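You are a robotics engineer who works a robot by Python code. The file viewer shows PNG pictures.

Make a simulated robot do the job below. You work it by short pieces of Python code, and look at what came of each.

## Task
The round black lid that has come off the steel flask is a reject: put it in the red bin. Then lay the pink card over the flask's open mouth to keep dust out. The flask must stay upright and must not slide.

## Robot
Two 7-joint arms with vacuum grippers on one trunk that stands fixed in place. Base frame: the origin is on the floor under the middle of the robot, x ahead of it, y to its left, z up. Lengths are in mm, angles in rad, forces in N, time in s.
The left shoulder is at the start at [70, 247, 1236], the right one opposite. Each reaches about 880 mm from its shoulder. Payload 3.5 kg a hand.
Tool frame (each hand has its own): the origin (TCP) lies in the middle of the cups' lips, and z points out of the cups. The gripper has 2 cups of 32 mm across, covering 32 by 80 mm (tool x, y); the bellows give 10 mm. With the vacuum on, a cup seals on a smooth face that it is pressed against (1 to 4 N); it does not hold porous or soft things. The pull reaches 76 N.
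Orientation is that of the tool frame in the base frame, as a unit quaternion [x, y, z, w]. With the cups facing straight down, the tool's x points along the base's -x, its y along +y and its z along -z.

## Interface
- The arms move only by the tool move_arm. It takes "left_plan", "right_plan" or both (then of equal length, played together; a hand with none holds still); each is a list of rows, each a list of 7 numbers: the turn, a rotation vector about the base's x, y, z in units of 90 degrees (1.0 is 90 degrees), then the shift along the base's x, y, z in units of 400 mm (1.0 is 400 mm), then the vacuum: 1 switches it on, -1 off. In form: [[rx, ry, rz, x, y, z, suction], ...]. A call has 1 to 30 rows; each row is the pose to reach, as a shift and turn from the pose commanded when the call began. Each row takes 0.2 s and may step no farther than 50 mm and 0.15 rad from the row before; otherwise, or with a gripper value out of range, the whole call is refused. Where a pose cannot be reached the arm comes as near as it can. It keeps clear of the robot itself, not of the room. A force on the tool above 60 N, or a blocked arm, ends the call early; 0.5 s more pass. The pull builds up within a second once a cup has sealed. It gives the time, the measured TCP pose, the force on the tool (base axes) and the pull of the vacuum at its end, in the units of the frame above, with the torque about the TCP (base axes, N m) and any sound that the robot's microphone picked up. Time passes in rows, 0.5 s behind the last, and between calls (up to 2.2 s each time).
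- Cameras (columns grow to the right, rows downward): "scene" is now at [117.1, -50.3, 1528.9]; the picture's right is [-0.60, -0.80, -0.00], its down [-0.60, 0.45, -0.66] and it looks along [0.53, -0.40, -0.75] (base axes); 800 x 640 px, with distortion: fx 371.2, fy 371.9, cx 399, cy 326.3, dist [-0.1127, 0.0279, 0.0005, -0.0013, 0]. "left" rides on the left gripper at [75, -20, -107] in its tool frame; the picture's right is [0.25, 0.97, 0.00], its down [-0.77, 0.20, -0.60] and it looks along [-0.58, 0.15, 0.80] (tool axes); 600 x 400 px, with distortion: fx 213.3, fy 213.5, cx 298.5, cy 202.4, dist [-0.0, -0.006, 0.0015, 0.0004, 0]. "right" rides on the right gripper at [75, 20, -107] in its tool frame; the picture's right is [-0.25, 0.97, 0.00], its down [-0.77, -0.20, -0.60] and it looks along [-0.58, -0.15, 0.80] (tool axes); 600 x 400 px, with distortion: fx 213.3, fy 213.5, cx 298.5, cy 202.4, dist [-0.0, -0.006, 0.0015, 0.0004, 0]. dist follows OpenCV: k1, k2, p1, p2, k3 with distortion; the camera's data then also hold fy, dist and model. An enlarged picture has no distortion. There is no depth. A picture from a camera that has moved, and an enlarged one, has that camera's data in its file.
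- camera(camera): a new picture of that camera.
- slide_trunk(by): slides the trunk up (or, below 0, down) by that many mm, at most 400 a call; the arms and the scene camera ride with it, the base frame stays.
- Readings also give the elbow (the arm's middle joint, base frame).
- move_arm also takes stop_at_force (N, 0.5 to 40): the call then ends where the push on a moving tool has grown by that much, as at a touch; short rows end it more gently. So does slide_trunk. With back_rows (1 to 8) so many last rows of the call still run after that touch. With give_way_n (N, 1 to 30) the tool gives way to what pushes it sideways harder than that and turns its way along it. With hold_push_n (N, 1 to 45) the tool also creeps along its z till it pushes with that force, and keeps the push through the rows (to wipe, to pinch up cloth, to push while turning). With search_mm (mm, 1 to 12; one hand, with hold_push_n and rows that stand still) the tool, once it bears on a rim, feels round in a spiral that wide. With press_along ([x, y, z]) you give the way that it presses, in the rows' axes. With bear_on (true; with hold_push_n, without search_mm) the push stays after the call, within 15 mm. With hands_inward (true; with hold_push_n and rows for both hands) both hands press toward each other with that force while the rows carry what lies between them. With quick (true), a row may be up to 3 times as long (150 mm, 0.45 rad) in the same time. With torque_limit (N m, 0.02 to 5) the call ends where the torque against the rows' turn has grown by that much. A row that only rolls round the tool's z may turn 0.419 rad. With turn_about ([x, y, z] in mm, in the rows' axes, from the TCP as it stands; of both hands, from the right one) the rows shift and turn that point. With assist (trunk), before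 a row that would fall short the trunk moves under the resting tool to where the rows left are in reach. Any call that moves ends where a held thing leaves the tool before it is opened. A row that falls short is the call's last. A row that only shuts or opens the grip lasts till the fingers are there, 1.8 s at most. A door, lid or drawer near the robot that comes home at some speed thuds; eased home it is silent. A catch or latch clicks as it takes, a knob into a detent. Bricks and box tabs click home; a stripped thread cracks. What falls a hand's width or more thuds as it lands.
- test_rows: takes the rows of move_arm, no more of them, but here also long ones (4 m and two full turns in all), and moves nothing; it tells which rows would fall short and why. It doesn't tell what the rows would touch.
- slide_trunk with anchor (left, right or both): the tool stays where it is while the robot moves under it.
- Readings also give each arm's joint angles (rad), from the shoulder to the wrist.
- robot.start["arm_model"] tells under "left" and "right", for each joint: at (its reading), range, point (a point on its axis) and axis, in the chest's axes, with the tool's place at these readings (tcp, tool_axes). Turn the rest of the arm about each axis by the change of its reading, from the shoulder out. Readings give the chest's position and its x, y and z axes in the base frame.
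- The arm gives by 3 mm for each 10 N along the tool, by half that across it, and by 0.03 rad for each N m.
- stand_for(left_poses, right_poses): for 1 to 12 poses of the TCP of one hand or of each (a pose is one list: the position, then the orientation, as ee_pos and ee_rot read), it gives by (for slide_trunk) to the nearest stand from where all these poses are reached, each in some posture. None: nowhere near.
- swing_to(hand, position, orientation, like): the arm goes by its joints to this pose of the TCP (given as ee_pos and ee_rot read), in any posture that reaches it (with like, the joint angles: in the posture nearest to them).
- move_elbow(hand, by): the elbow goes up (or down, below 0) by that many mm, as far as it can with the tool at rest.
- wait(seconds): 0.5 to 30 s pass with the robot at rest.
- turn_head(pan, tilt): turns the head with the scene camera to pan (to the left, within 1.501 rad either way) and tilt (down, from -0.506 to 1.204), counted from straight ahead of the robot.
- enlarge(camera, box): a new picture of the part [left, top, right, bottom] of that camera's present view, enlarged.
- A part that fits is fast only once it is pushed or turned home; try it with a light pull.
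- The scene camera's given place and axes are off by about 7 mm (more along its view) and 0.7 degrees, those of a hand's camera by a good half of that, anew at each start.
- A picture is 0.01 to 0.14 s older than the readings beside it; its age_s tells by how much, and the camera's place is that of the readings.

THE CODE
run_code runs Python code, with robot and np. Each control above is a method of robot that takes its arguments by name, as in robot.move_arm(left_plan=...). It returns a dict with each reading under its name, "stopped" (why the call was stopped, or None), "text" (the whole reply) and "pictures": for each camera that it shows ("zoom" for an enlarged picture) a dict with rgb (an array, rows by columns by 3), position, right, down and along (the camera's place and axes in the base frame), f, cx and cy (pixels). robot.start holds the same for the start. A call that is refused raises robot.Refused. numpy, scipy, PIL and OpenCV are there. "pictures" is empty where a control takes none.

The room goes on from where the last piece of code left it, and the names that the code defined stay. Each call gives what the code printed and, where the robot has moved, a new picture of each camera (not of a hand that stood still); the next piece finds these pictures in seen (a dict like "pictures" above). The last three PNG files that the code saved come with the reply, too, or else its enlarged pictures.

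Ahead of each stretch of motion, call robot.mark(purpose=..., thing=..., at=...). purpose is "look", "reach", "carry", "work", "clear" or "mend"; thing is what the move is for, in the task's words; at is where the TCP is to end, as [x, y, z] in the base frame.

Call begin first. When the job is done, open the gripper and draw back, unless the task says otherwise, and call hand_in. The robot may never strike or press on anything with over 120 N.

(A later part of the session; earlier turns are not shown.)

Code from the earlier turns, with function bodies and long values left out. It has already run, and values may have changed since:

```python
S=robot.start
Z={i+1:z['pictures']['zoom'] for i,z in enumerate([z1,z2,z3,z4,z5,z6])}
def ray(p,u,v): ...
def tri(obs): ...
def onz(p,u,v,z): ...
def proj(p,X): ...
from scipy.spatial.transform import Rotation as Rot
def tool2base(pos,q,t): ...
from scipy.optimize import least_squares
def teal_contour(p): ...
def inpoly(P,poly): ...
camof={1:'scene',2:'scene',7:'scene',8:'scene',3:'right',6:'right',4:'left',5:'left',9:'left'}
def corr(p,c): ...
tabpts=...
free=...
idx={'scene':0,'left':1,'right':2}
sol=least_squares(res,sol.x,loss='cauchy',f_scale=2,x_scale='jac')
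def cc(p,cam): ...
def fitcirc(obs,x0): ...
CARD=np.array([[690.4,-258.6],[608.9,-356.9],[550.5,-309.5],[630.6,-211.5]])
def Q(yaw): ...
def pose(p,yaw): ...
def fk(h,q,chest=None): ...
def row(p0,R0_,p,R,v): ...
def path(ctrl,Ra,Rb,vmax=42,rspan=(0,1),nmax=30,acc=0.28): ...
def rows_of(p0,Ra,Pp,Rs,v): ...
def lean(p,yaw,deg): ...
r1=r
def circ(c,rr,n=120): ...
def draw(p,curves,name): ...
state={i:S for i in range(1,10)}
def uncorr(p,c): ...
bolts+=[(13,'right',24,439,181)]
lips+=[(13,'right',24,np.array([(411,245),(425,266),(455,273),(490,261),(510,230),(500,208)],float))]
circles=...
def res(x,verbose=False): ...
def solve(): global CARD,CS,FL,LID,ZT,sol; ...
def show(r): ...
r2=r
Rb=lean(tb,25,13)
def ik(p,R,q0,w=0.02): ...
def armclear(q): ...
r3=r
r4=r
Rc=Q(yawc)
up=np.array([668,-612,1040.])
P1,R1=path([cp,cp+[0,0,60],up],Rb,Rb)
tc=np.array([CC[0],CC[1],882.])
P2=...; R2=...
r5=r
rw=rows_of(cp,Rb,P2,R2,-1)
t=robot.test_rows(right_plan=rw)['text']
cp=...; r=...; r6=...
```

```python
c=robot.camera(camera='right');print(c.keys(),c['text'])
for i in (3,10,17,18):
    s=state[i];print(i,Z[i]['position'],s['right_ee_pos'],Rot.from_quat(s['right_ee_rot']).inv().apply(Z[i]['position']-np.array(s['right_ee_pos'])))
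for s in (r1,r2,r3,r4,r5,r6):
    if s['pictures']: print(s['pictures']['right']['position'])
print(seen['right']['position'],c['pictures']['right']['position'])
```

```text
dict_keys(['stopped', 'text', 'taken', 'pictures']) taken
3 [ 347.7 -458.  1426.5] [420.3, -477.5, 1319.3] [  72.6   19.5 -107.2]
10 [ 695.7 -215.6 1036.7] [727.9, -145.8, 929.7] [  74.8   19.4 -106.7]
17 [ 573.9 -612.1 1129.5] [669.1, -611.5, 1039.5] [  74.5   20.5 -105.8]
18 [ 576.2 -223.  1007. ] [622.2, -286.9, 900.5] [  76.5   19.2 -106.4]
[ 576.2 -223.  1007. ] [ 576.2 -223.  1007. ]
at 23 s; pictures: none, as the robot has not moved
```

```python
def Rm(p): return Rot.from_matrix(np.array([p['right'],p['down'],p['along']]).T)
Ms=[]
for i in (3,10,17,18):
    s=state[i];M=Rot.from_quat(s['right_ee_rot']).inv()*Rm(Z[i]);Ms.append(M)
Mn=Rot.concatenate(Ms).mean()
print([((Mn.inv()*M).as_rotvec()*1000) for M in Ms])
print(Z[4]['position'],Z[20]['position'],Z[19]['position'],(Rm(Z[4]).inv()*Rm(Z[20])).as_rotvec()*1000,(Rm(Z[1]).inv()*Rm(Z[19])).as_rotvec()*1000)
state.update({14:S,15:S,16:S})
tabpts[0]+=[(18,543,289),(20,348,346)]
tabpts[1]+=[(19,546,312),(20,133,150)]
tabpts[2]+=[(18,49,165),(19,528,481),(20,221,49)]
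tabpts[3]+=[(18,543,34),(19,150,468),(20,437,266)]
bolts+=[(18,'right',-24,218,365),(18,'right',24,430,329),(19,'right',-24,410,297),(19,'right',24,265,289),(20,'right',-24,199,200),(17,'right',-24,255,378),(17,'right',24,395,353)]
free[3]+=[(17,488,124)] if False else []
stops=[S,r1,r5,r6];stopimg=[3,10,17,18]
def sidx(s): return [k for k,a in enumerate(stops) if a is s][0]
def unpack(x):
    cs=x[:18].reshape(3,6);ds=x[-6*len(stops):].reshape(-1,6)
    TP=[(np.array(s['right_ee_pos'])+d[:3],Rot.from_rotvec(d[3:])*Rot.from_quat(s['right_ee_rot'])) for s,d in zip(stops,ds)]
    nom=[(p+R.apply([75,20,-107]),R*Mn) for p,R in TP]
    P={}
    for i in camof:
        p=Z[i]
        if camof[i]=='right':
            o,R=nom[sidx(state[i])];p=dict(p);p['position']=o;p['right'],p['down'],p['along']=R.as_matrix().T
        P[i]=corr(p,cs[idx[camof[i]]])
    return cs,ds,TP,nom,P
extra=lambda x,cs,TP,P,verbose:[]
def res(x,verbose=False):
    cs,ds,TP,nom,P=unpack(x);zt,hb,zl_,rl=x[18:22]
    r=list(cs[0,:3]/np.array([5,5,7]))+list(cs[0,3:]/0.009)
    for k in (1,2): r+=list(cs[k,:3]/3.5)+list(cs[k,3:]/0.006)
    r+=[zl_/0.5,(rl-16)/0.3]
    for d,(o,R),i in zip(ds,nom,stopimg):
        r+=list(d[:3]/1.0)+list(d[3:]/0.004)+list((o-Z[i]['position'])/1.0)+list((R*Rm(Z[i]).inv()).as_rotvec()/0.004)
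        if verbose: print('stop',d[:3],d[3:]*1000,o-Z[i]['position'],(R*Rm(Z[i]).inv()).as_rotvec()*1000)
    def tp(i,h,t):
        if h=='left': return tool2base(S['left_ee_pos'],S['left_ee_rot'],t)
        p,R=TP[sidx(state[i])];return p+R.apply(t)
    k=22
    for t in circles:
        c=x[k:k+4];k+=4
        e=np.array([np.linalg.norm(onz(P[i],u,v,c[2])[:2]-c[:2])-c[3] for i,pts in t for u,v in pts])
        if verbose: print('circ',c,e)
        r+=list(e/0.8)
    for t in tabpts:
        X=np.array([x[k],x[k+1],zt]);k+=2
        e=[proj(P[i],X)-(u,v) for i,u,v in t]
        if verbose: print('tab',X,np.array(e).ravel())
        r+=list(np.ravel(e))
    for t in free:
        X=x[k:k+3];k+=3
        e=[proj(P[i],X)-(u,v) for i,u,v in t]
        if verbose: print('free',X,np.array(e).ravel())
        r+=list(np.ravel(e)/2)
    for i,h,y,u,v in bolts:
        e=proj(P[i],tp(i,h,[0,y,-hb]))-(u,v)
        if verbose: print('bolt',i,e)
        r+=list(e/(5 if h=='left' else 1.5))
    for i,h,y,Q_ in lips:
        c=tp(i,h,[0,y,zl_])
        Q_=Q_[np.linspace(0,len(Q_)-1,min(10,len(Q_))).astype(int)]
        e=np.array([np.linalg.norm(onz(P[i],u,v,c[2])-c)-rl for u,v in Q_])
        r+=list(e/(2 if h=='left' else 0.7))
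    r+=list(extra(x,cs,TP,P,verbose))
    return np.array(r)
x0=np.r_[sol.x,np.zeros(6*len(stops))]
import time;t0=time.time()
sol2=least_squares(res,x0,loss='soft_l1',x_scale='jac',max_nfev=15)
res(sol2.x,True);print(sol2.x[:18].reshape(3,6)[:,:3],np.degrees(sol2.x[:18].reshape(3,6)[:,3:]).round(2).tolist(),sol2.x[18:22],time.time()-t0,sol2.cost)
```

```text
[array([ 0.3, -0.7,  0.1]), array([-0.2,  0.1,  2.2]), array([-0.1,  0.1, -2.3]), array([0.1, 0.5, 0.1])]
[ 383.9  -32.2 1425.1] [ 384.1  -32.3 1425. ] [ 117.2  -50.2 1529.2] [0.  0.  0.1] [ 0.  -0.  -0.2]
stop [ 0.6 -0.5  0.1] [-1.9  1.  -2. ] [-1.6  0.3 -0.1] [-1.5  0.6 -1.5]
stop [0.  0.6 0.2] [ 1.3  2.7 -1.4] [-0.4  0.4  0.5] [0.5 1.5 0.3]
stop [ 0.2  0.3 -0.6] [-1.  -0.3  0.7] [-0.2 -0.3  0.6] [ 0.6 -0.2 -1. ]
stop [-0.3  0.4 -0.5] [-0.4 -0.1  2.8] [ 1.2 -0.   0. ] [-0.7  0.2  2.6]
circ [ 757.7 -149.6  904.1   40.3] [-0.1 -0.1 -0.1 -0.2  0.   0.2 -0.4 -0.8  0.   0.3 -0.3  0.2  0.4  0.2
 -0.   0.  -0.1  0.3 -0.   0.3 -0.6 -0.5  0.3  0.7  0.2 -0.7 -0.1  0.2
  0.3  0. ]
circ [ 648.6 -417.2 1129.8   37.5] [-0.   0.3  0.4 -0.  -0.2 -0.4 -0.1  0.4  0.6  0.1 -0.3 -0.2  0.1  0.2
  0.1 -0.1 -0.1  0.6  0.3 -0.   0.2 -0.6  0.3 -1.2 -1. ]
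tab [ 690.5 -261.1  880. ] [ 1.8 -0.2 -0.1 -0.4 -1.9  0.5  0.3 -0.8  0.1  0.6]
tab [ 609.8 -359.3  880. ] [-0.3  1.  -1.6  1.8 -0.9  0.1  0.2  1.1  0.2  0.6]
tab [ 550.9 -311.2  880. ] [-0.3 -0.  -1.6 -0.   0.3  0.1  0.   0.6  0.1  1.   0.4  0. ]
tab [ 631.3 -213.   880. ] [-0.9  0.3 -0.9  0.5 -0.2  0.1 -0.3  0.1 -0.4  0.1  0.1 -0.5]
tab [ 592.7 -150.6  880. ] [-0.1 -0.9  0.1 -0.6  0.2 -1.   0.1 -0.2 -0.7 -0.4]
tab [ 539.5 -188.6  880. ] [-0.6 -0.4  0.2 -0.1 -0.4 -0.6]
tab [ 634.7 -340.4  880. ] [ 0.2 -1.   1.1  0.2 -0.8  0.   0.9 -1.1]
tab [ 554.5 -535.5  880. ] [-0.1 -0.3 -0.  -0.4]
tab [ 595.  -723.7  880. ] [ 0.3 -0.6  0.6 -0.4]
free [ 666.3 -180.2  928.3] [ 0.9  0.7  0.6  0.2 -0.9 -0.1 -0.1  0.6  0.4 -0.1]
free [ 666.3 -105.1  945.3] [ 0.8 -0.2  0.  -0.8 -0.5  1.5  1.3  0.8]
free [666.3 -29.9 963.1] [ 1.  -0.1 -0.7  0.5 -0.4  1.5  0.3  1.5]
free [ 617.9 -553.5  915.3] [ 0.1  0.7  0.2 -0.6]
free [ 616.3 -707.4  939.2] [-0.3 -0.2 -0.3 -0.4]
free [ 616.1 -538.4 1005.6] [ 0.3 -1.6  1.  -1.1]
free [ 935.5 -534.7 1002.1] [ 0.1 -0.6  0.4 -0.7]
bolt 7 [-1.1 -0.3]
bolt 7 [-0.4  0.4]
bolt 8 [1.3 1.6]
bolt 8 [ 1.1 -0.2]
bolt 9 [0.3 2.4]
bolt 9 [2.1 1.1]
bolt 6 [-0.8  0.2]
bolt 6 [ 0.2 -1.1]
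bolt 13 [-0.2 -0. ]
bolt 18 [0.3 3.5]
bolt 18 [ 0.4 -0.1]
bolt 19 [ 0.3 -1.3]
bolt 19 [0.6 1.7]
bolt 20 [-0.3  0.5]
bolt 17 [ 0.2 -0.2]
bolt 17 [-0.4 -1.2]
[[-2.5  6.9  2.8]
 [ 1.9  4.5  4.2]
 [-3.1 -2.3 -4.9]] [[-0.5, 0.49, -0.13], [0.22, -0.5, 0.02], [-0.09, -0.06, -0.02]] [880.   26.9  -0.   16.3] 3.7318115234375 62.28758256832759
at 23 s; pictures: none, as the robot has not moved
```

```python
CS=sol2.x[:18].reshape(3,6);FL=sol2.x[26:30];ZT=sol2.x[18];CARD=sol2.x[30:38].reshape(4,2)
robot.mark(purpose='reach',thing='pink card',at=[620.6,-286.1,880.0])
rw=[[0,0,0,-min(d,15)/15*1.0/400,0,-d/400,1] for d in (5,10,14,17,20,22,24,26,28,30,32)]
r=robot.move_arm(right_plan=rw,stop_at_force=4);show(r);r7=r
```

```text
{'stopped': "stopped in row 7 (right hand): the force on the tool changed by as much as was asked; the commanded pose now lies on the row's line, as far along as the tool got", 'clock': 24.9, 'right_ee_pos': [620.2, -286.6, 883.5], 'right_ee_rot': [0.341, 0.94, -0.001, -0.002], 'right_wrist_force': [-0.3, -0.4, -0.4], 'right_wrist_torque': [0.0, 0.01, 0.0], 'right_pull': 11.4, 'right_joint angles': [1.93, -0.021, -0.19, 1.361, -0.22, -0.567, 0.764], 'right_elbow': [415.1, -245.9, 1332.5], "right joints allow a turn about the tool's z of": [3.142, -4.538], 'chest position': [-0.4, -0.6, 1235.0]}
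at 25 s; pictures: scene, right
```

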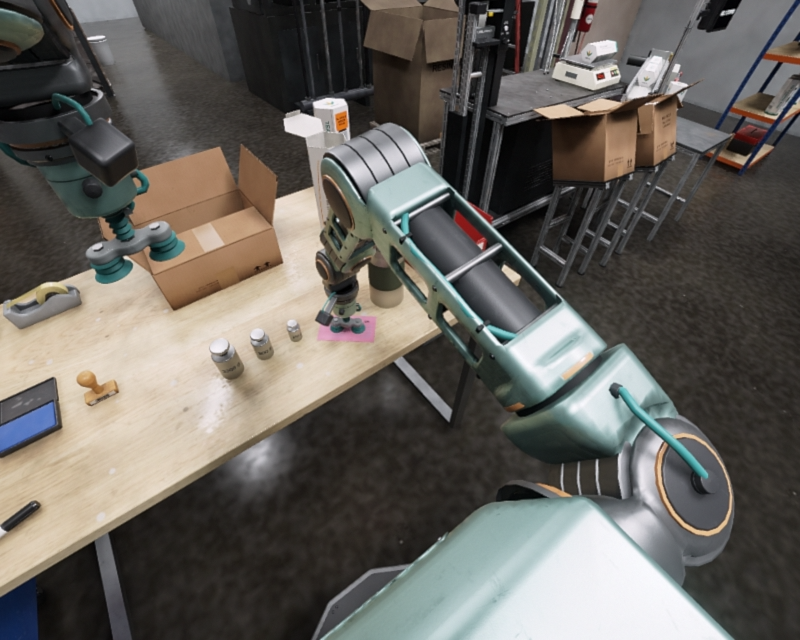

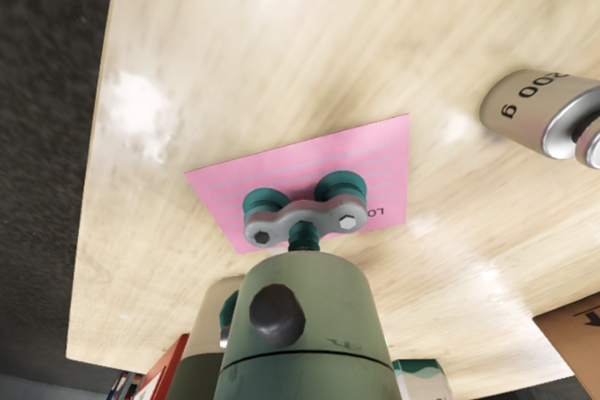

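```python
Z[21]=robot.enlarge(camera='right',box=[175,100,425,266])['pictures']['zoom']
def toolcam(p):
    q=dict(p);q['position']=np.array([75,20,-107.]);q['right'],q['down'],q['along']=Mn.as_matrix().T
    return corr(q,CS[2])
tcm=toolcam(seen['right'])
for z in (0,1,2,3):
    K=np.array([onz(tcm,u,v,z) for u,v in [(407,224),(235,253),(185,172),(410,113)]]);print(z,K.ravel(),K.mean(0),[round(np.linalg.norm(K[i]-K[(i+1)%4]),1) for i in range(4)])
cp=np.array([619.5,-286.8,883.5])
tf=np.array([FL[0],FL[1],FL[2]])
P3,R3=path([cp,cp+[0,0,60],[612,-272,1050],[615,-280,1185],[636,-360,1205],tf+[0,0,65],tf+[0,0,26]],Rc,Rc,vmax=36,acc=0.3)
rw=rows_of(cp,Rc,P3,R3,1)
for p in P3:
    f=Rc.inv().apply(tf-p);print(p,round(np.hypot(max(abs(f[0])-38,0),max(abs(f[1])-64,0))-41),round(f[2]))
print(robot.test_rows(right_plan=rw)['text'])
```

```text
0 [-37.6  65.7   0.  -35.8 -63.7   0.   38.2 -61.1  -0.   39.3  64.    0. ] [ 1.   1.2 -0. ] [np.float64(129.5), np.float64(74.0), np.float64(125.1), np.float64(76.9)]
1 [-38.7  66.2   1.  -36.8 -64.5   1.   37.8 -61.9   1.   38.9  64.4   1. ] [0.3 1.  1. ] [np.float64(130.7), np.float64(74.7), np.float64(126.3), np.float64(77.6)]
2 [-39.8  66.6   2.  -37.9 -65.2   2.   37.4 -62.6   2.   38.5  64.8   2. ] [-0.4  0.9  2. ] [np.float64(131.8), np.float64(75.3), np.float64(127.4), np.float64(78.3)]
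3 [-40.8  67.    3.  -38.9 -66.    3.   37.  -63.3   3.   38.1  65.2   3. ] [-1.2  0.7  3. ] [np.float64(133.0), np.float64(76.0), np.float64(128.5), np.float64(79.0)]
[ 619.5 -286.8  888.2] 29 -242
[ 619.4 -286.6  901.7] 29 -228
[ 619.  -285.8  923. ] 30 -207
[ 618.2 -284.2  950.1] 32 -180
[ 616.9 -281.8  980.8] 34 -149
[ 615.6 -279.2 1012.7] 37 -117
[ 614.4 -277.1 1044.7] 40 -85
[ 613.8 -276.3 1076.7] 41 -53
[ 614.  -277.6 1108.8] 40 -21
[ 615.4 -282.5 1140.4] 35 11
[ 618.7 -294.4 1169.8] 23 40
[ 624.9 -317.8 1190.2] 3 60
[ 632.4 -347.7 1198.2] -22 68
[ 639.6 -377.7 1198.6] -41 69
[ 645.3 -402.6 1190.4] -41 61
[ 648.  -414.7 1173.6] -41 44
[ 648.6 -417.1 1160.4] -41 31
[ 648.6 -417.2 1155.8] -41 26
every row is in reach
at 25 s; pictures: scene, 079_zoom.png
```

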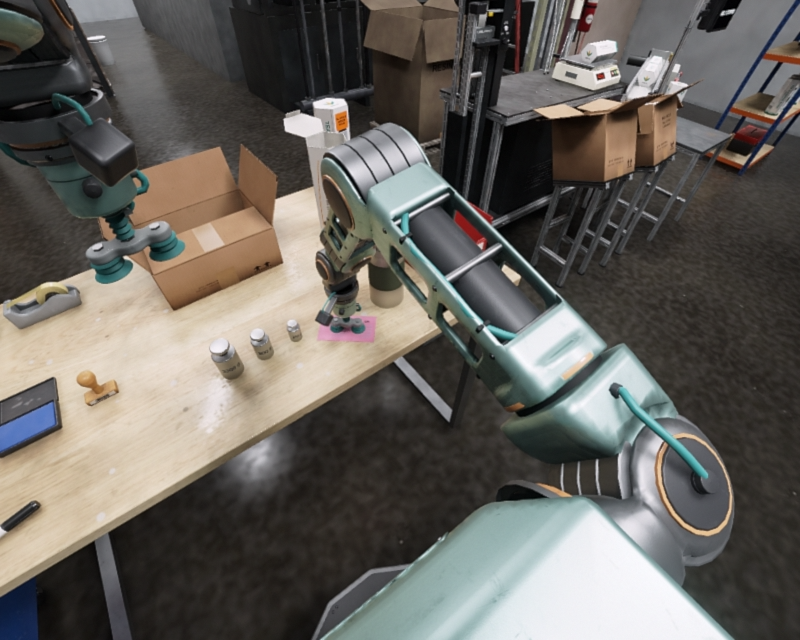

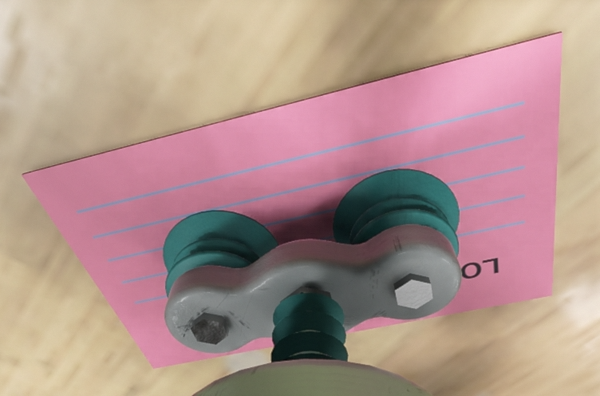

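```python
P3,R3=path([cp,cp+[0,0,60],[612,-272,1050],[615,-280,1185],[636,-360,1205],tf+[0,0,70],tf+[0,0,36]],Rc,Rc,vmax=36,acc=0.3)
rw=rows_of(cp,Rc,P3,R3,1)
robot.mark(purpose='carry',thing="pink card onto the flask's mouth",at=tf.tolist())
r=robot.move_arm(right_plan=rw);show(r);r8=r
if r['stopped'] is None: cp=P3[-1].copy()
Z[22]=robot.enlarge(camera='right',box=[175,90,425,256])['pictures']['zoom']
Z[23]=robot.enlarge(camera='scene',box=[335,160,435,240])['pictures']['zoom']
Z[24]=robot.enlarge(camera='left',box=[0,110,150,210])['pictures']['zoom']
```

```text
{'stopped': None, 'clock': 29.0, 'right_ee_pos': [649.1, -417.1, 1166.0], 'right_ee_rot': [0.341, 0.94, -0.002, -0.002], 'right_wrist_force': [-0.3, 1.3, -0.1], 'right_wrist_torque': [-0.03, -0.02, -0.03], 'right_pull': 11.2, 'right_joint angles': [2.323, 0.183, -0.309, 1.122, -0.271, -1.18, 0.602], 'right_elbow': [347.6, -324.8, 1451.9], "right joints allow a turn about the tool's z of": [3.665, -4.538], 'chest position': [-0.6, -0.7, 1235.0]}
at 29 s; pictures: scene, right, 083_zoom.png, 084_zoom.png, 085_zoom.png
```

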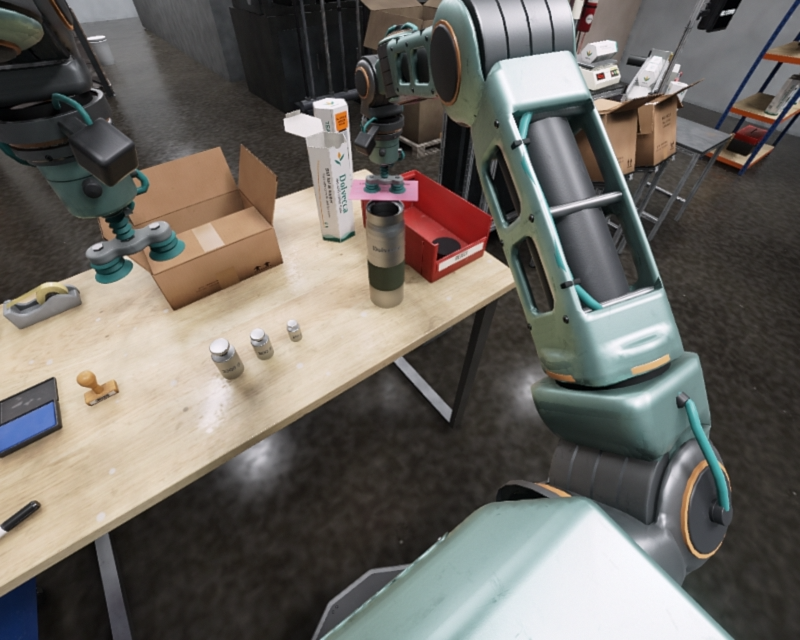

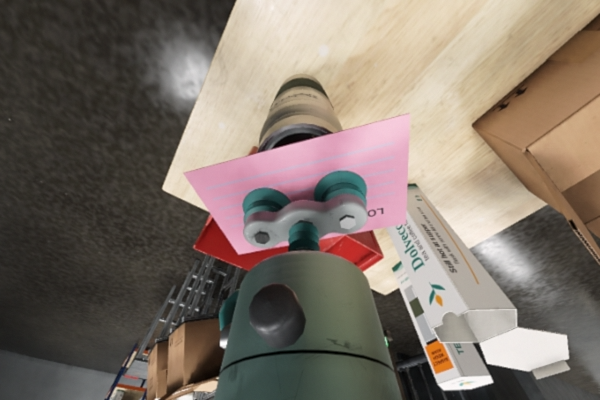

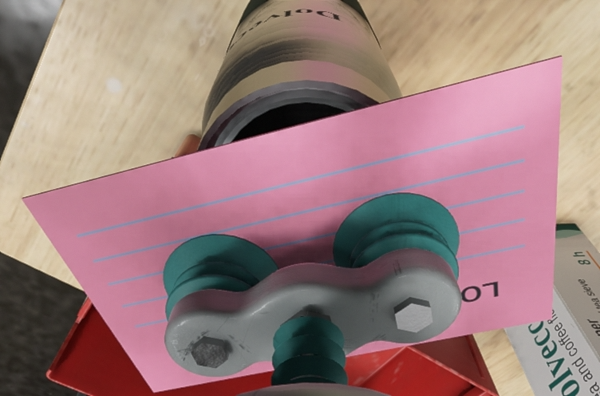

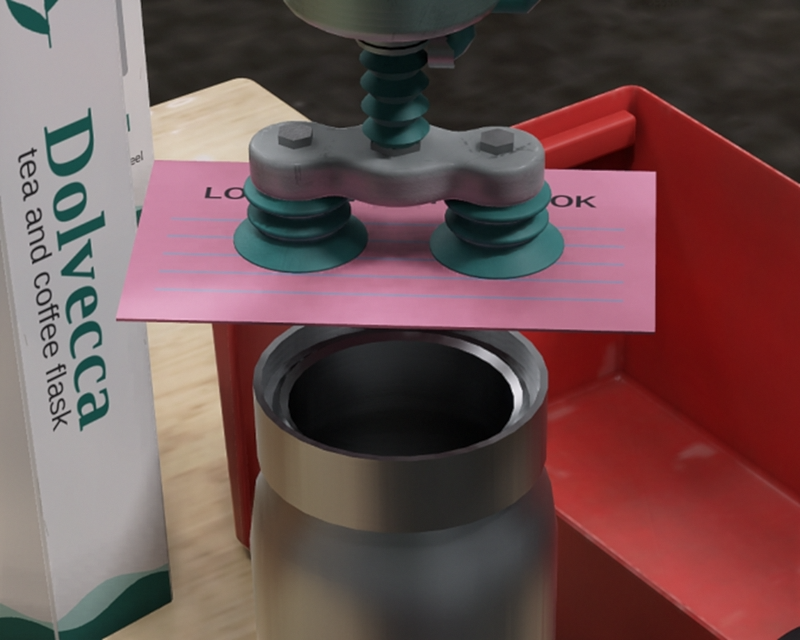

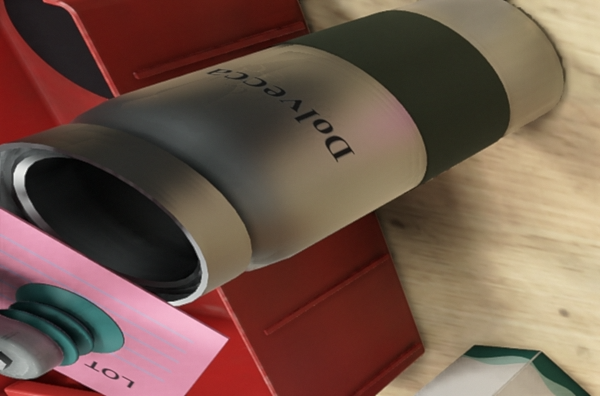

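```python
Z[25]=robot.enlarge(camera='right',box=[245,95,350,165])['pictures']['zoom']
camof.update({22:'right',23:'scene',24:'left',25:'right'});state.update({22:r8,23:r8,24:r8,25:r8})
stops.append(r8);stopimg.append(22)
tabpts[7]+=[(22,115,86)]
bolts+=[(22,'right',-24,209,352),(22,'right',24,413,317),(23,'right',24,295,129),(23,'right',-24,497,136)]
cardobs=[[(22,551,319),(23,157,160)],[(22,153,391),(23,656,172)],[(22,22,198),(23,656,330)],[(22,562,56),(23,117,318),(24,228,339)]]
nfree=len(free);free+=cardobs
circles[1]+=[(22,[(240,102),(275,84),(310,80),(345,86),(375,102),(213,137)]),(24,[(209,280),(198,240),(150,187),(90,153),(30,142)]),(23,[(254,377),(548,378),(400,461),(300,439),(500,439)])]
xs=sol2.x
x0=np.r_[xs[:-24],np.ravel([tri([(cc(Z[i],camof[i]),u,v) for i,u,v in t])[0] for t in cardobs]),xs[-24:],np.zeros(6)]
sol3=least_squares(res,x0,loss='soft_l1',x_scale='jac',max_nfev=20)
res(sol3.x,True)
cs,ds,TP,nom,PP=unpack(sol3.x);F3=sol3.x[26:30];K=sol3.x[-42:-30].reshape(4,3)
print(K,K.mean(0),F3,[round(np.linalg.norm(K[i]-K[(i+1)%4]),1) for i in range(4)],'offset',F3[:3]-K.mean(0),Rc.inv().apply(F3[:3]-K.mean(0)))
draw(PP[25],[(circ(F3,F3[3],90),(0,255,0))],'a.png')
```

```text
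stop [ 0.8 -0.4 -0. ] [-1.3  0.2 -1.9] [-1.6  0.3 -0.2] [-0.9 -0.2 -1.4]
stop [-0.   0.7  0. ] [ 1.3  2.9 -1.6] [-0.4  0.5  0.3] [0.6 1.7 0.1]
stop [ 0.2  0.3 -0.6] [-1.  -0.3  0.7] [-0.2 -0.3  0.6] [ 0.6 -0.2 -1. ]
stop [-0.2  0.5 -0.8] [-0.1 -0.2  3.2] [ 1.2  0.  -0.2] [-0.5  0.1  2.9]
stop [-0.5 -0.6  0.9] [1.1 1.1 1. ] [0.2 0.5 0.6] [-0.3  1.  -1.2]
circ [ 757.8 -149.5  903.8   40.3] [-0.2 -0.2 -0.2 -0.2 -0.   0.2 -0.4 -0.8  0.   0.3 -0.3  0.2  0.4  0.2
 -0.   0.  -0.2  0.3 -0.   0.3 -0.6 -0.5  0.3  0.6  0.2 -0.7 -0.   0.2
  0.4  0.1]
circ [ 649.  -417.3 1129.3   37.5] [-0.1  0.3  0.3 -0.1 -0.2 -0.4 -0.1  0.4  0.5  0.  -0.4 -0.2  0.2 -0.1
 -0.3 -0.4 -0.2  0.8  0.7  0.3  0.4 -0.5  0.2 -1.1 -1.2 -0.3  0.4  0.3
  0.1 -0.4 -2.  -0.1  0.7  3.1  3.   0.3 -0.3 -0.  -0.1 -0.5 -0.2]
tab [ 690.6 -261.   879.8] [ 1.8 -0.2  0.  -0.5 -1.9  0.4  0.3 -0.9 -0.1  0.5]
tab [ 609.9 -359.3  879.8] [-0.3  0.9 -1.6  1.8 -0.8  0.1  0.1  0.9  0.2  0.5]
tab [ 550.9 -311.2  879.8] [-0.2 -0.1 -1.6 -0.   0.4  0.   0.1  0.5  0.3  0.9  0.6 -0.1]
tab [ 631.3 -212.9  879.8] [-0.9  0.3 -0.8  0.5 -0.2  0.2 -0.3  0.1 -0.4  0.1  0.1 -0.4]
tab [ 592.7 -150.6  879.8] [-0.  -0.9  0.1 -0.6  0.2 -0.8  0.1 -0.2 -0.6 -0.3]
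tab [ 539.4 -188.6  879.8] [-0.5 -0.4  0.2 -0.2 -0.4 -0.5]
tab [ 634.8 -340.4  879.8] [ 0.2 -1.1  1.1  0.2 -0.8 -0.   0.9 -1.1]
tab [ 554.7 -535.6  879.8] [-0.1 -0.5 -0.1 -0.3 -0.1 -0.2]
tab [ 595.1 -723.7  879.8] [ 0.3 -0.7  0.6 -0.4]
free [ 666.2 -180.1  928.1] [ 0.9  0.7  0.7  0.1 -1.1 -0.1 -0.1  0.6  0.3 -0.1]
free [ 666.2 -105.   945.1] [ 0.8 -0.2  0.1 -0.8 -0.5  1.5  1.3  0.8]
free [666.3 -29.9 962.8] [ 1.  -0.1 -0.7  0.4 -0.4  1.6  0.3  1.6]
free [ 618.2 -553.5  915. ] [ 0.1  0.9  0.2 -0.8]
free [ 616.6 -707.6  938.7] [-0.3 -0.2 -0.3 -0.4]
free [ 616.8 -538.9 1004.9] [ 0.3 -1.8  1.1 -1.2]
free [ 938.1 -536.1 1000. ] [ 0.1 -0.6  0.4 -0.7]
free [ 719.  -392.1 1165.8] [-1.  -0.2 -0.9 -0.4]
free [ 637.9 -489.6 1166.7] [ 0.2 -0.4  0.2 -0.3]
free [ 579.4 -442.1 1166.9] [-0.4  0.5 -0.4  0.4]
free [ 659.6 -343.5 1166.5] [-0.4 -0.  -0.5 -0.7  0.4 -0.7]
bolt 7 [-1.6 -0.6]
bolt 7 [-0.6  0. ]
bolt 8 [1.4 1.4]
bolt 8 [ 1.2 -0.3]
bolt 9 [0.7 1.7]
bolt 9 [2.2 0.7]
bolt 6 [-0.8 -0. ]
bolt 6 [ 0.3 -1.3]
bolt 13 [-0.2 -0.1]
bolt 18 [0.3 3.3]
bolt 18 [ 0.4 -0.2]
bolt 19 [ 0.2 -1.4]
bolt 19 [0.5 1.6]
bolt 20 [-0.2  0.4]
bolt 17 [ 0.2 -0.3]
bolt 17 [-0.4 -1.2]
bolt 22 [0.2 3. ]
bolt 22 [ 0.7 -0. ]
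bolt 23 [0.6 1.4]
bolt 23 [ 0.6 -0.1]
[[ 719.  -392.1 1165.8]
 [ 637.9 -489.6 1166.7]
 [ 579.4 -442.1 1166.9]
 [ 659.6 -343.5 1166.5]] [ 649.  -416.8 1166.5] [ 649.  -417.3 1129.3   37.5] [np.float64(126.8), np.float64(75.4), np.float64(127.1), np.float64(76.7)] offset [  0.   -0.5 -37.1] [-0.3 -0.4 37.1]
at 29 s; pictures: a.png
```

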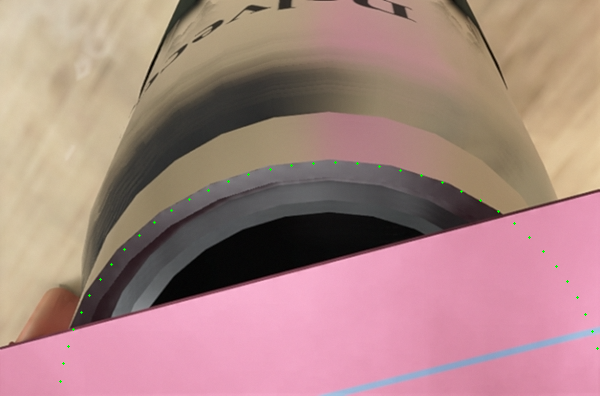

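```python
rw=[[0,0,0,0,-min(d,20)/20*0.4/400,-d/400,1] for d in (5,10,15,20,24,27,29.5,31.5,33,34.2,35.4,36.6,37.8,39,40,41,42)]
r=robot.move_arm(right_plan=rw,stop_at_force=1.5);show(r);r9=r
Z[26]=robot.enlarge(camera='right',box=[175,90,425,256])['pictures']['zoom']
Z[27]=robot.enlarge(camera='scene',box=[335,160,435,240])['pictures']['zoom']
Z[28]=robot.enlarge(camera='left',box=[0,110,150,210])['pictures']['zoom']
```

```text
{'stopped': "stopped in row 11 (right hand): the force on the tool changed by as much as was asked; the commanded pose now lies on the row's line, as far along as the tool got", 'clock': 31.6, 'right_ee_pos': [647.5, -418.4, 1132.2], 'right_ee_rot': [0.341, 0.94, -0.001, -0.002], 'right_wrist_force': [0.7, -0.3, 0.8], 'right_wrist_torque': [0.01, -0.03, -0.01], 'right_pull': 11.1, 'right_joint angles': [2.286, 0.182, -0.312, 1.166, -0.265, -1.101, 0.592], 'right_elbow': [353.2, -319.1, 1444.5], "right joints allow a turn about the tool's z of": [3.665, -4.538], 'chest position': [-0.4, -0.7, 1235.0]}
at 32 s; pictures: scene, right, 089_zoom.png, 090_zoom.png, 091_zoom.png
```

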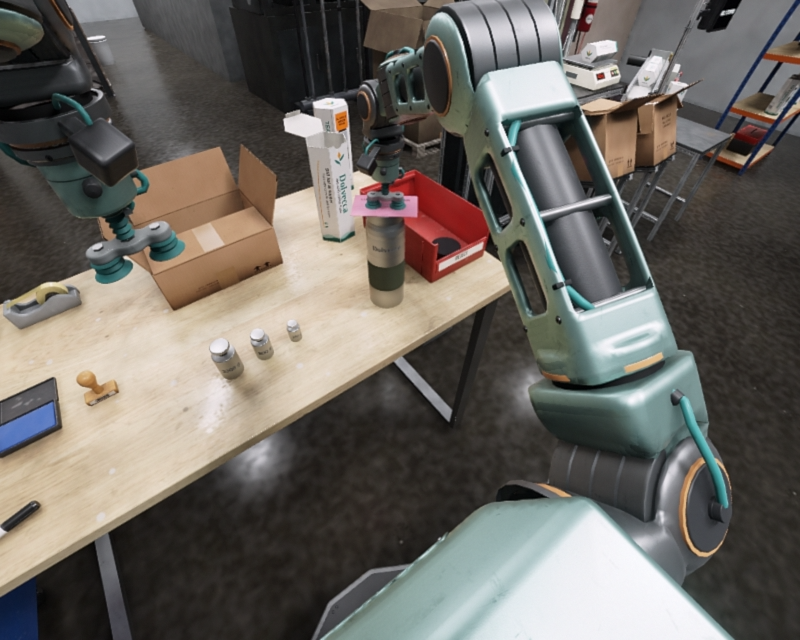

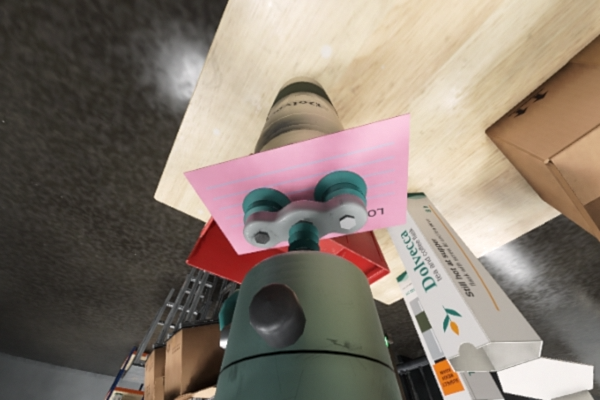

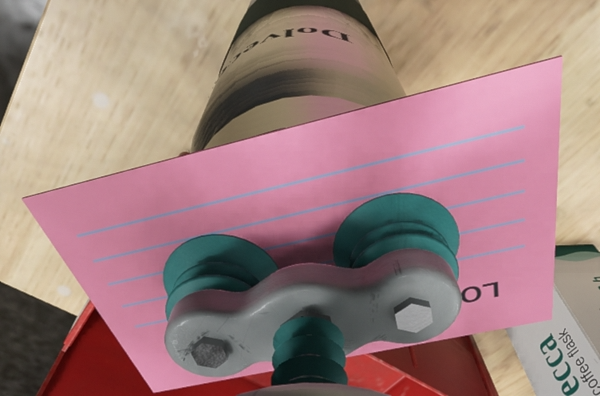

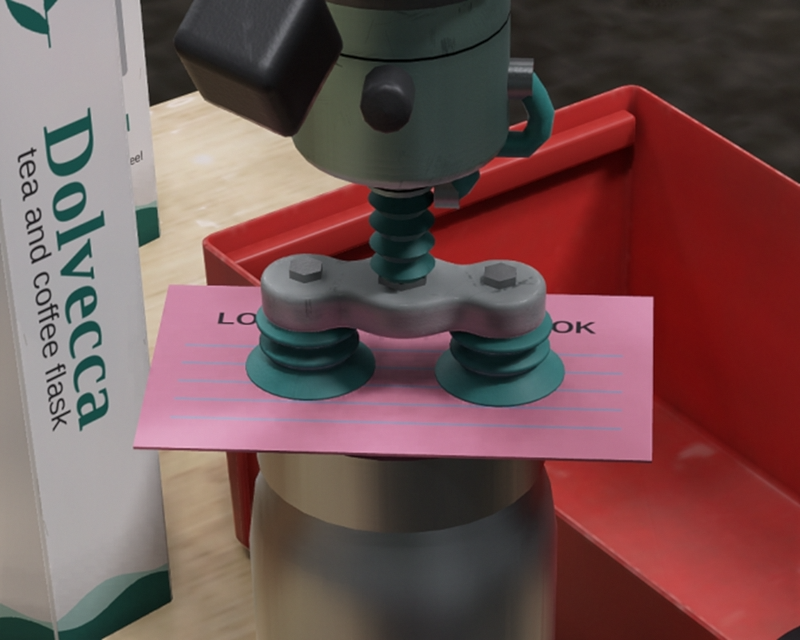

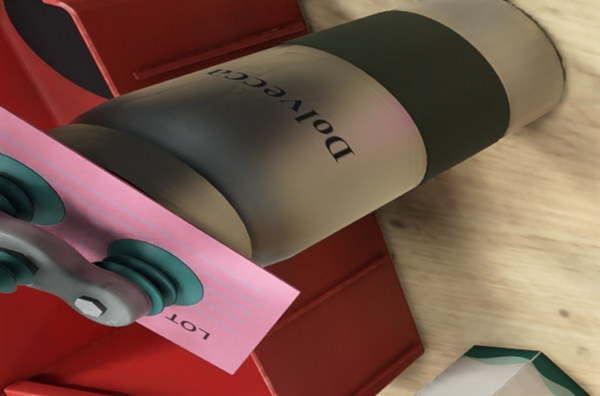

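```python
CS=cs
p27,p28=cc(Z[27],'scene'),cc(Z[28],'left')
a=tri([(p27,168,285),(p28,233,375)]);b=tri([(p27,134,447),(p28,300,292)]);print(a,b)
zc=(a[0][2]+b[0][2])/2
K=np.array([onz(p27,u,v,zc) for u,v in [(168,285),(653,297),(653,459),(134,447)]]);print(K.mean(0),Rc.inv().apply(F3[:3]-K.mean(0)))
```

```text
(array([ 719.4, -392.5, 1131.4]), [0.4, 0.4]) (array([ 660. , -344.7, 1131.4]), [0.3, 0.3])
[ 649.3 -417.9 1131.4] [0.6 0.2 2. ]
at 32 s; pictures: none, as the robot has not moved
```

```python
cp=np.array([648.5,-417.6,1132.0]);end=np.array([560,-410,1270.])
P4,R4=path([cp,cp+[0,0,60],cp+[-5,0,115],end],Rc,Rc,vmax=32,acc=0.4)
rw=[[0,0,0,0,0,0,-1]]*4+rows_of(cp,Rc,P4,R4,-1)
robot.mark(purpose='clear',thing='pink card on the flask',at=end.tolist())
r=robot.move_arm(right_plan=rw);show(r)
Z[29]=robot.enlarge(camera='scene',box=[320,150,520,320])['pictures']['zoom']
Z[30]=robot.enlarge(camera='scene',box=[335,160,435,240])['pictures']['zoom']
Z[31]=robot.enlarge(camera='left',box=[0,110,150,210])['pictures']['zoom']
```

```text
{'stopped': None, 'clock': 35.3, 'right_ee_pos': [560.1, -410.1, 1271.0], 'right_ee_rot': [0.339, 0.941, -0.001, 0.001], 'right_wrist_force': [-0.4, -0.4, 0.4], 'right_wrist_torque': [0.0, 0.02, 0.01], 'right_pull': 0.1, 'right_joint angles': [2.669, 0.106, -0.398, 1.417, -0.274, -1.236, 0.552], 'right_elbow': [257.2, -298.4, 1539.4], "right joints allow a turn about the tool's z of": [3.491, -4.363], 'chest position': [-0.4, -0.7, 1235.0]}
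at 35 s; pictures: scene, right, 094_zoom.png, 095_zoom.png, 096_zoom.png
```

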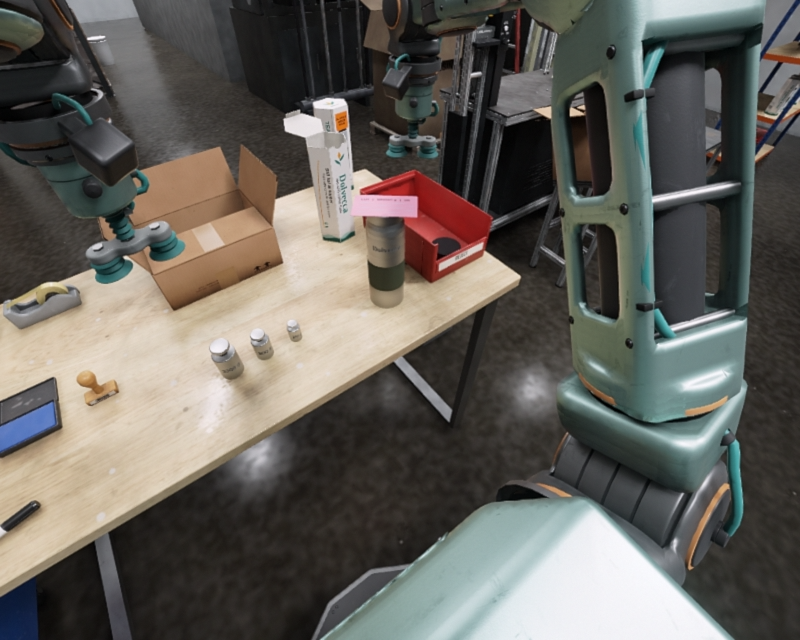

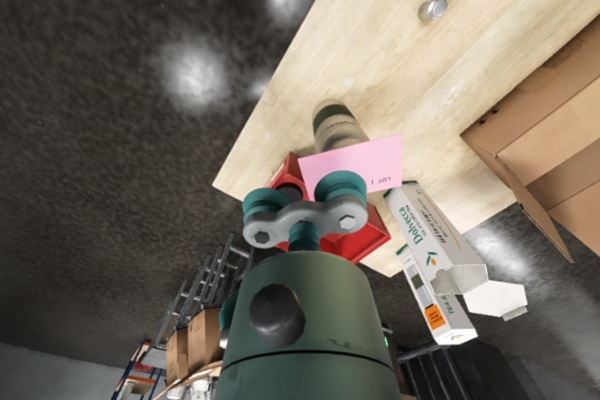

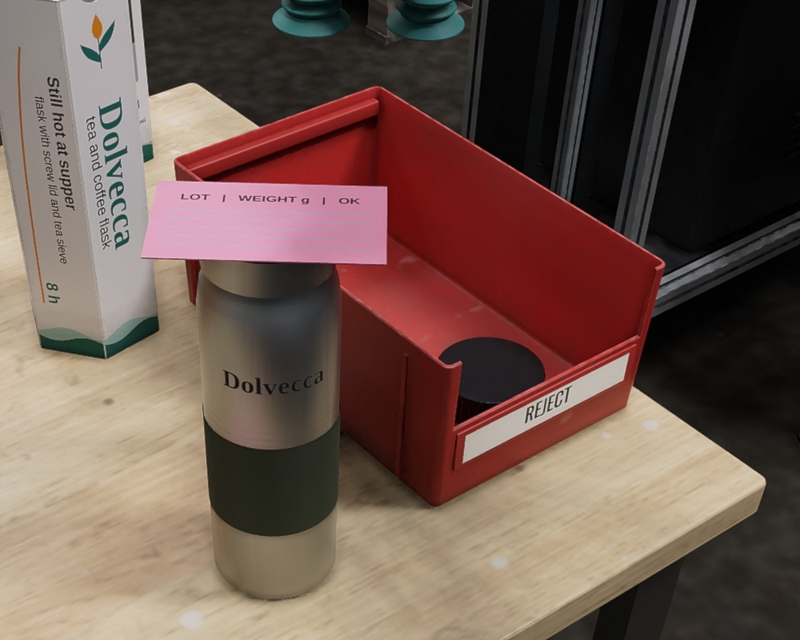

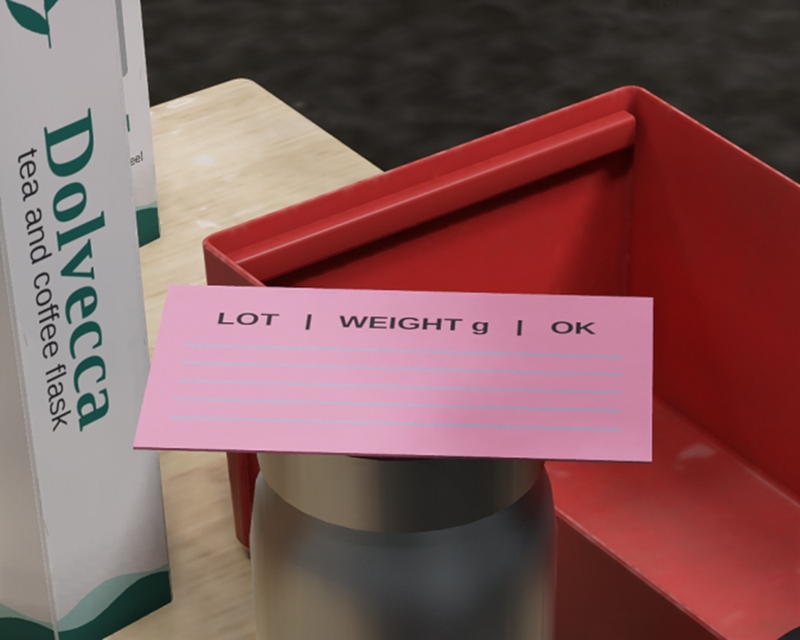

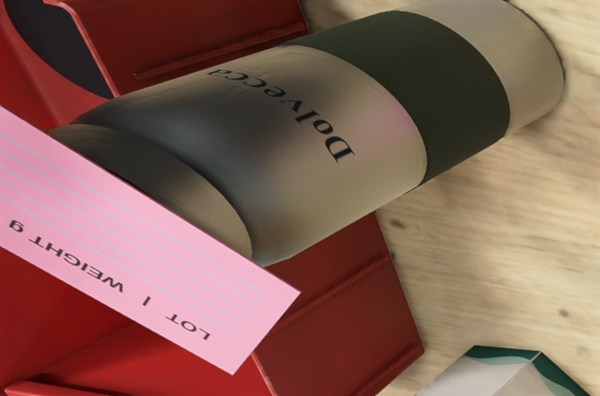

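Request:
hand_in()

```text
Handed in.
```

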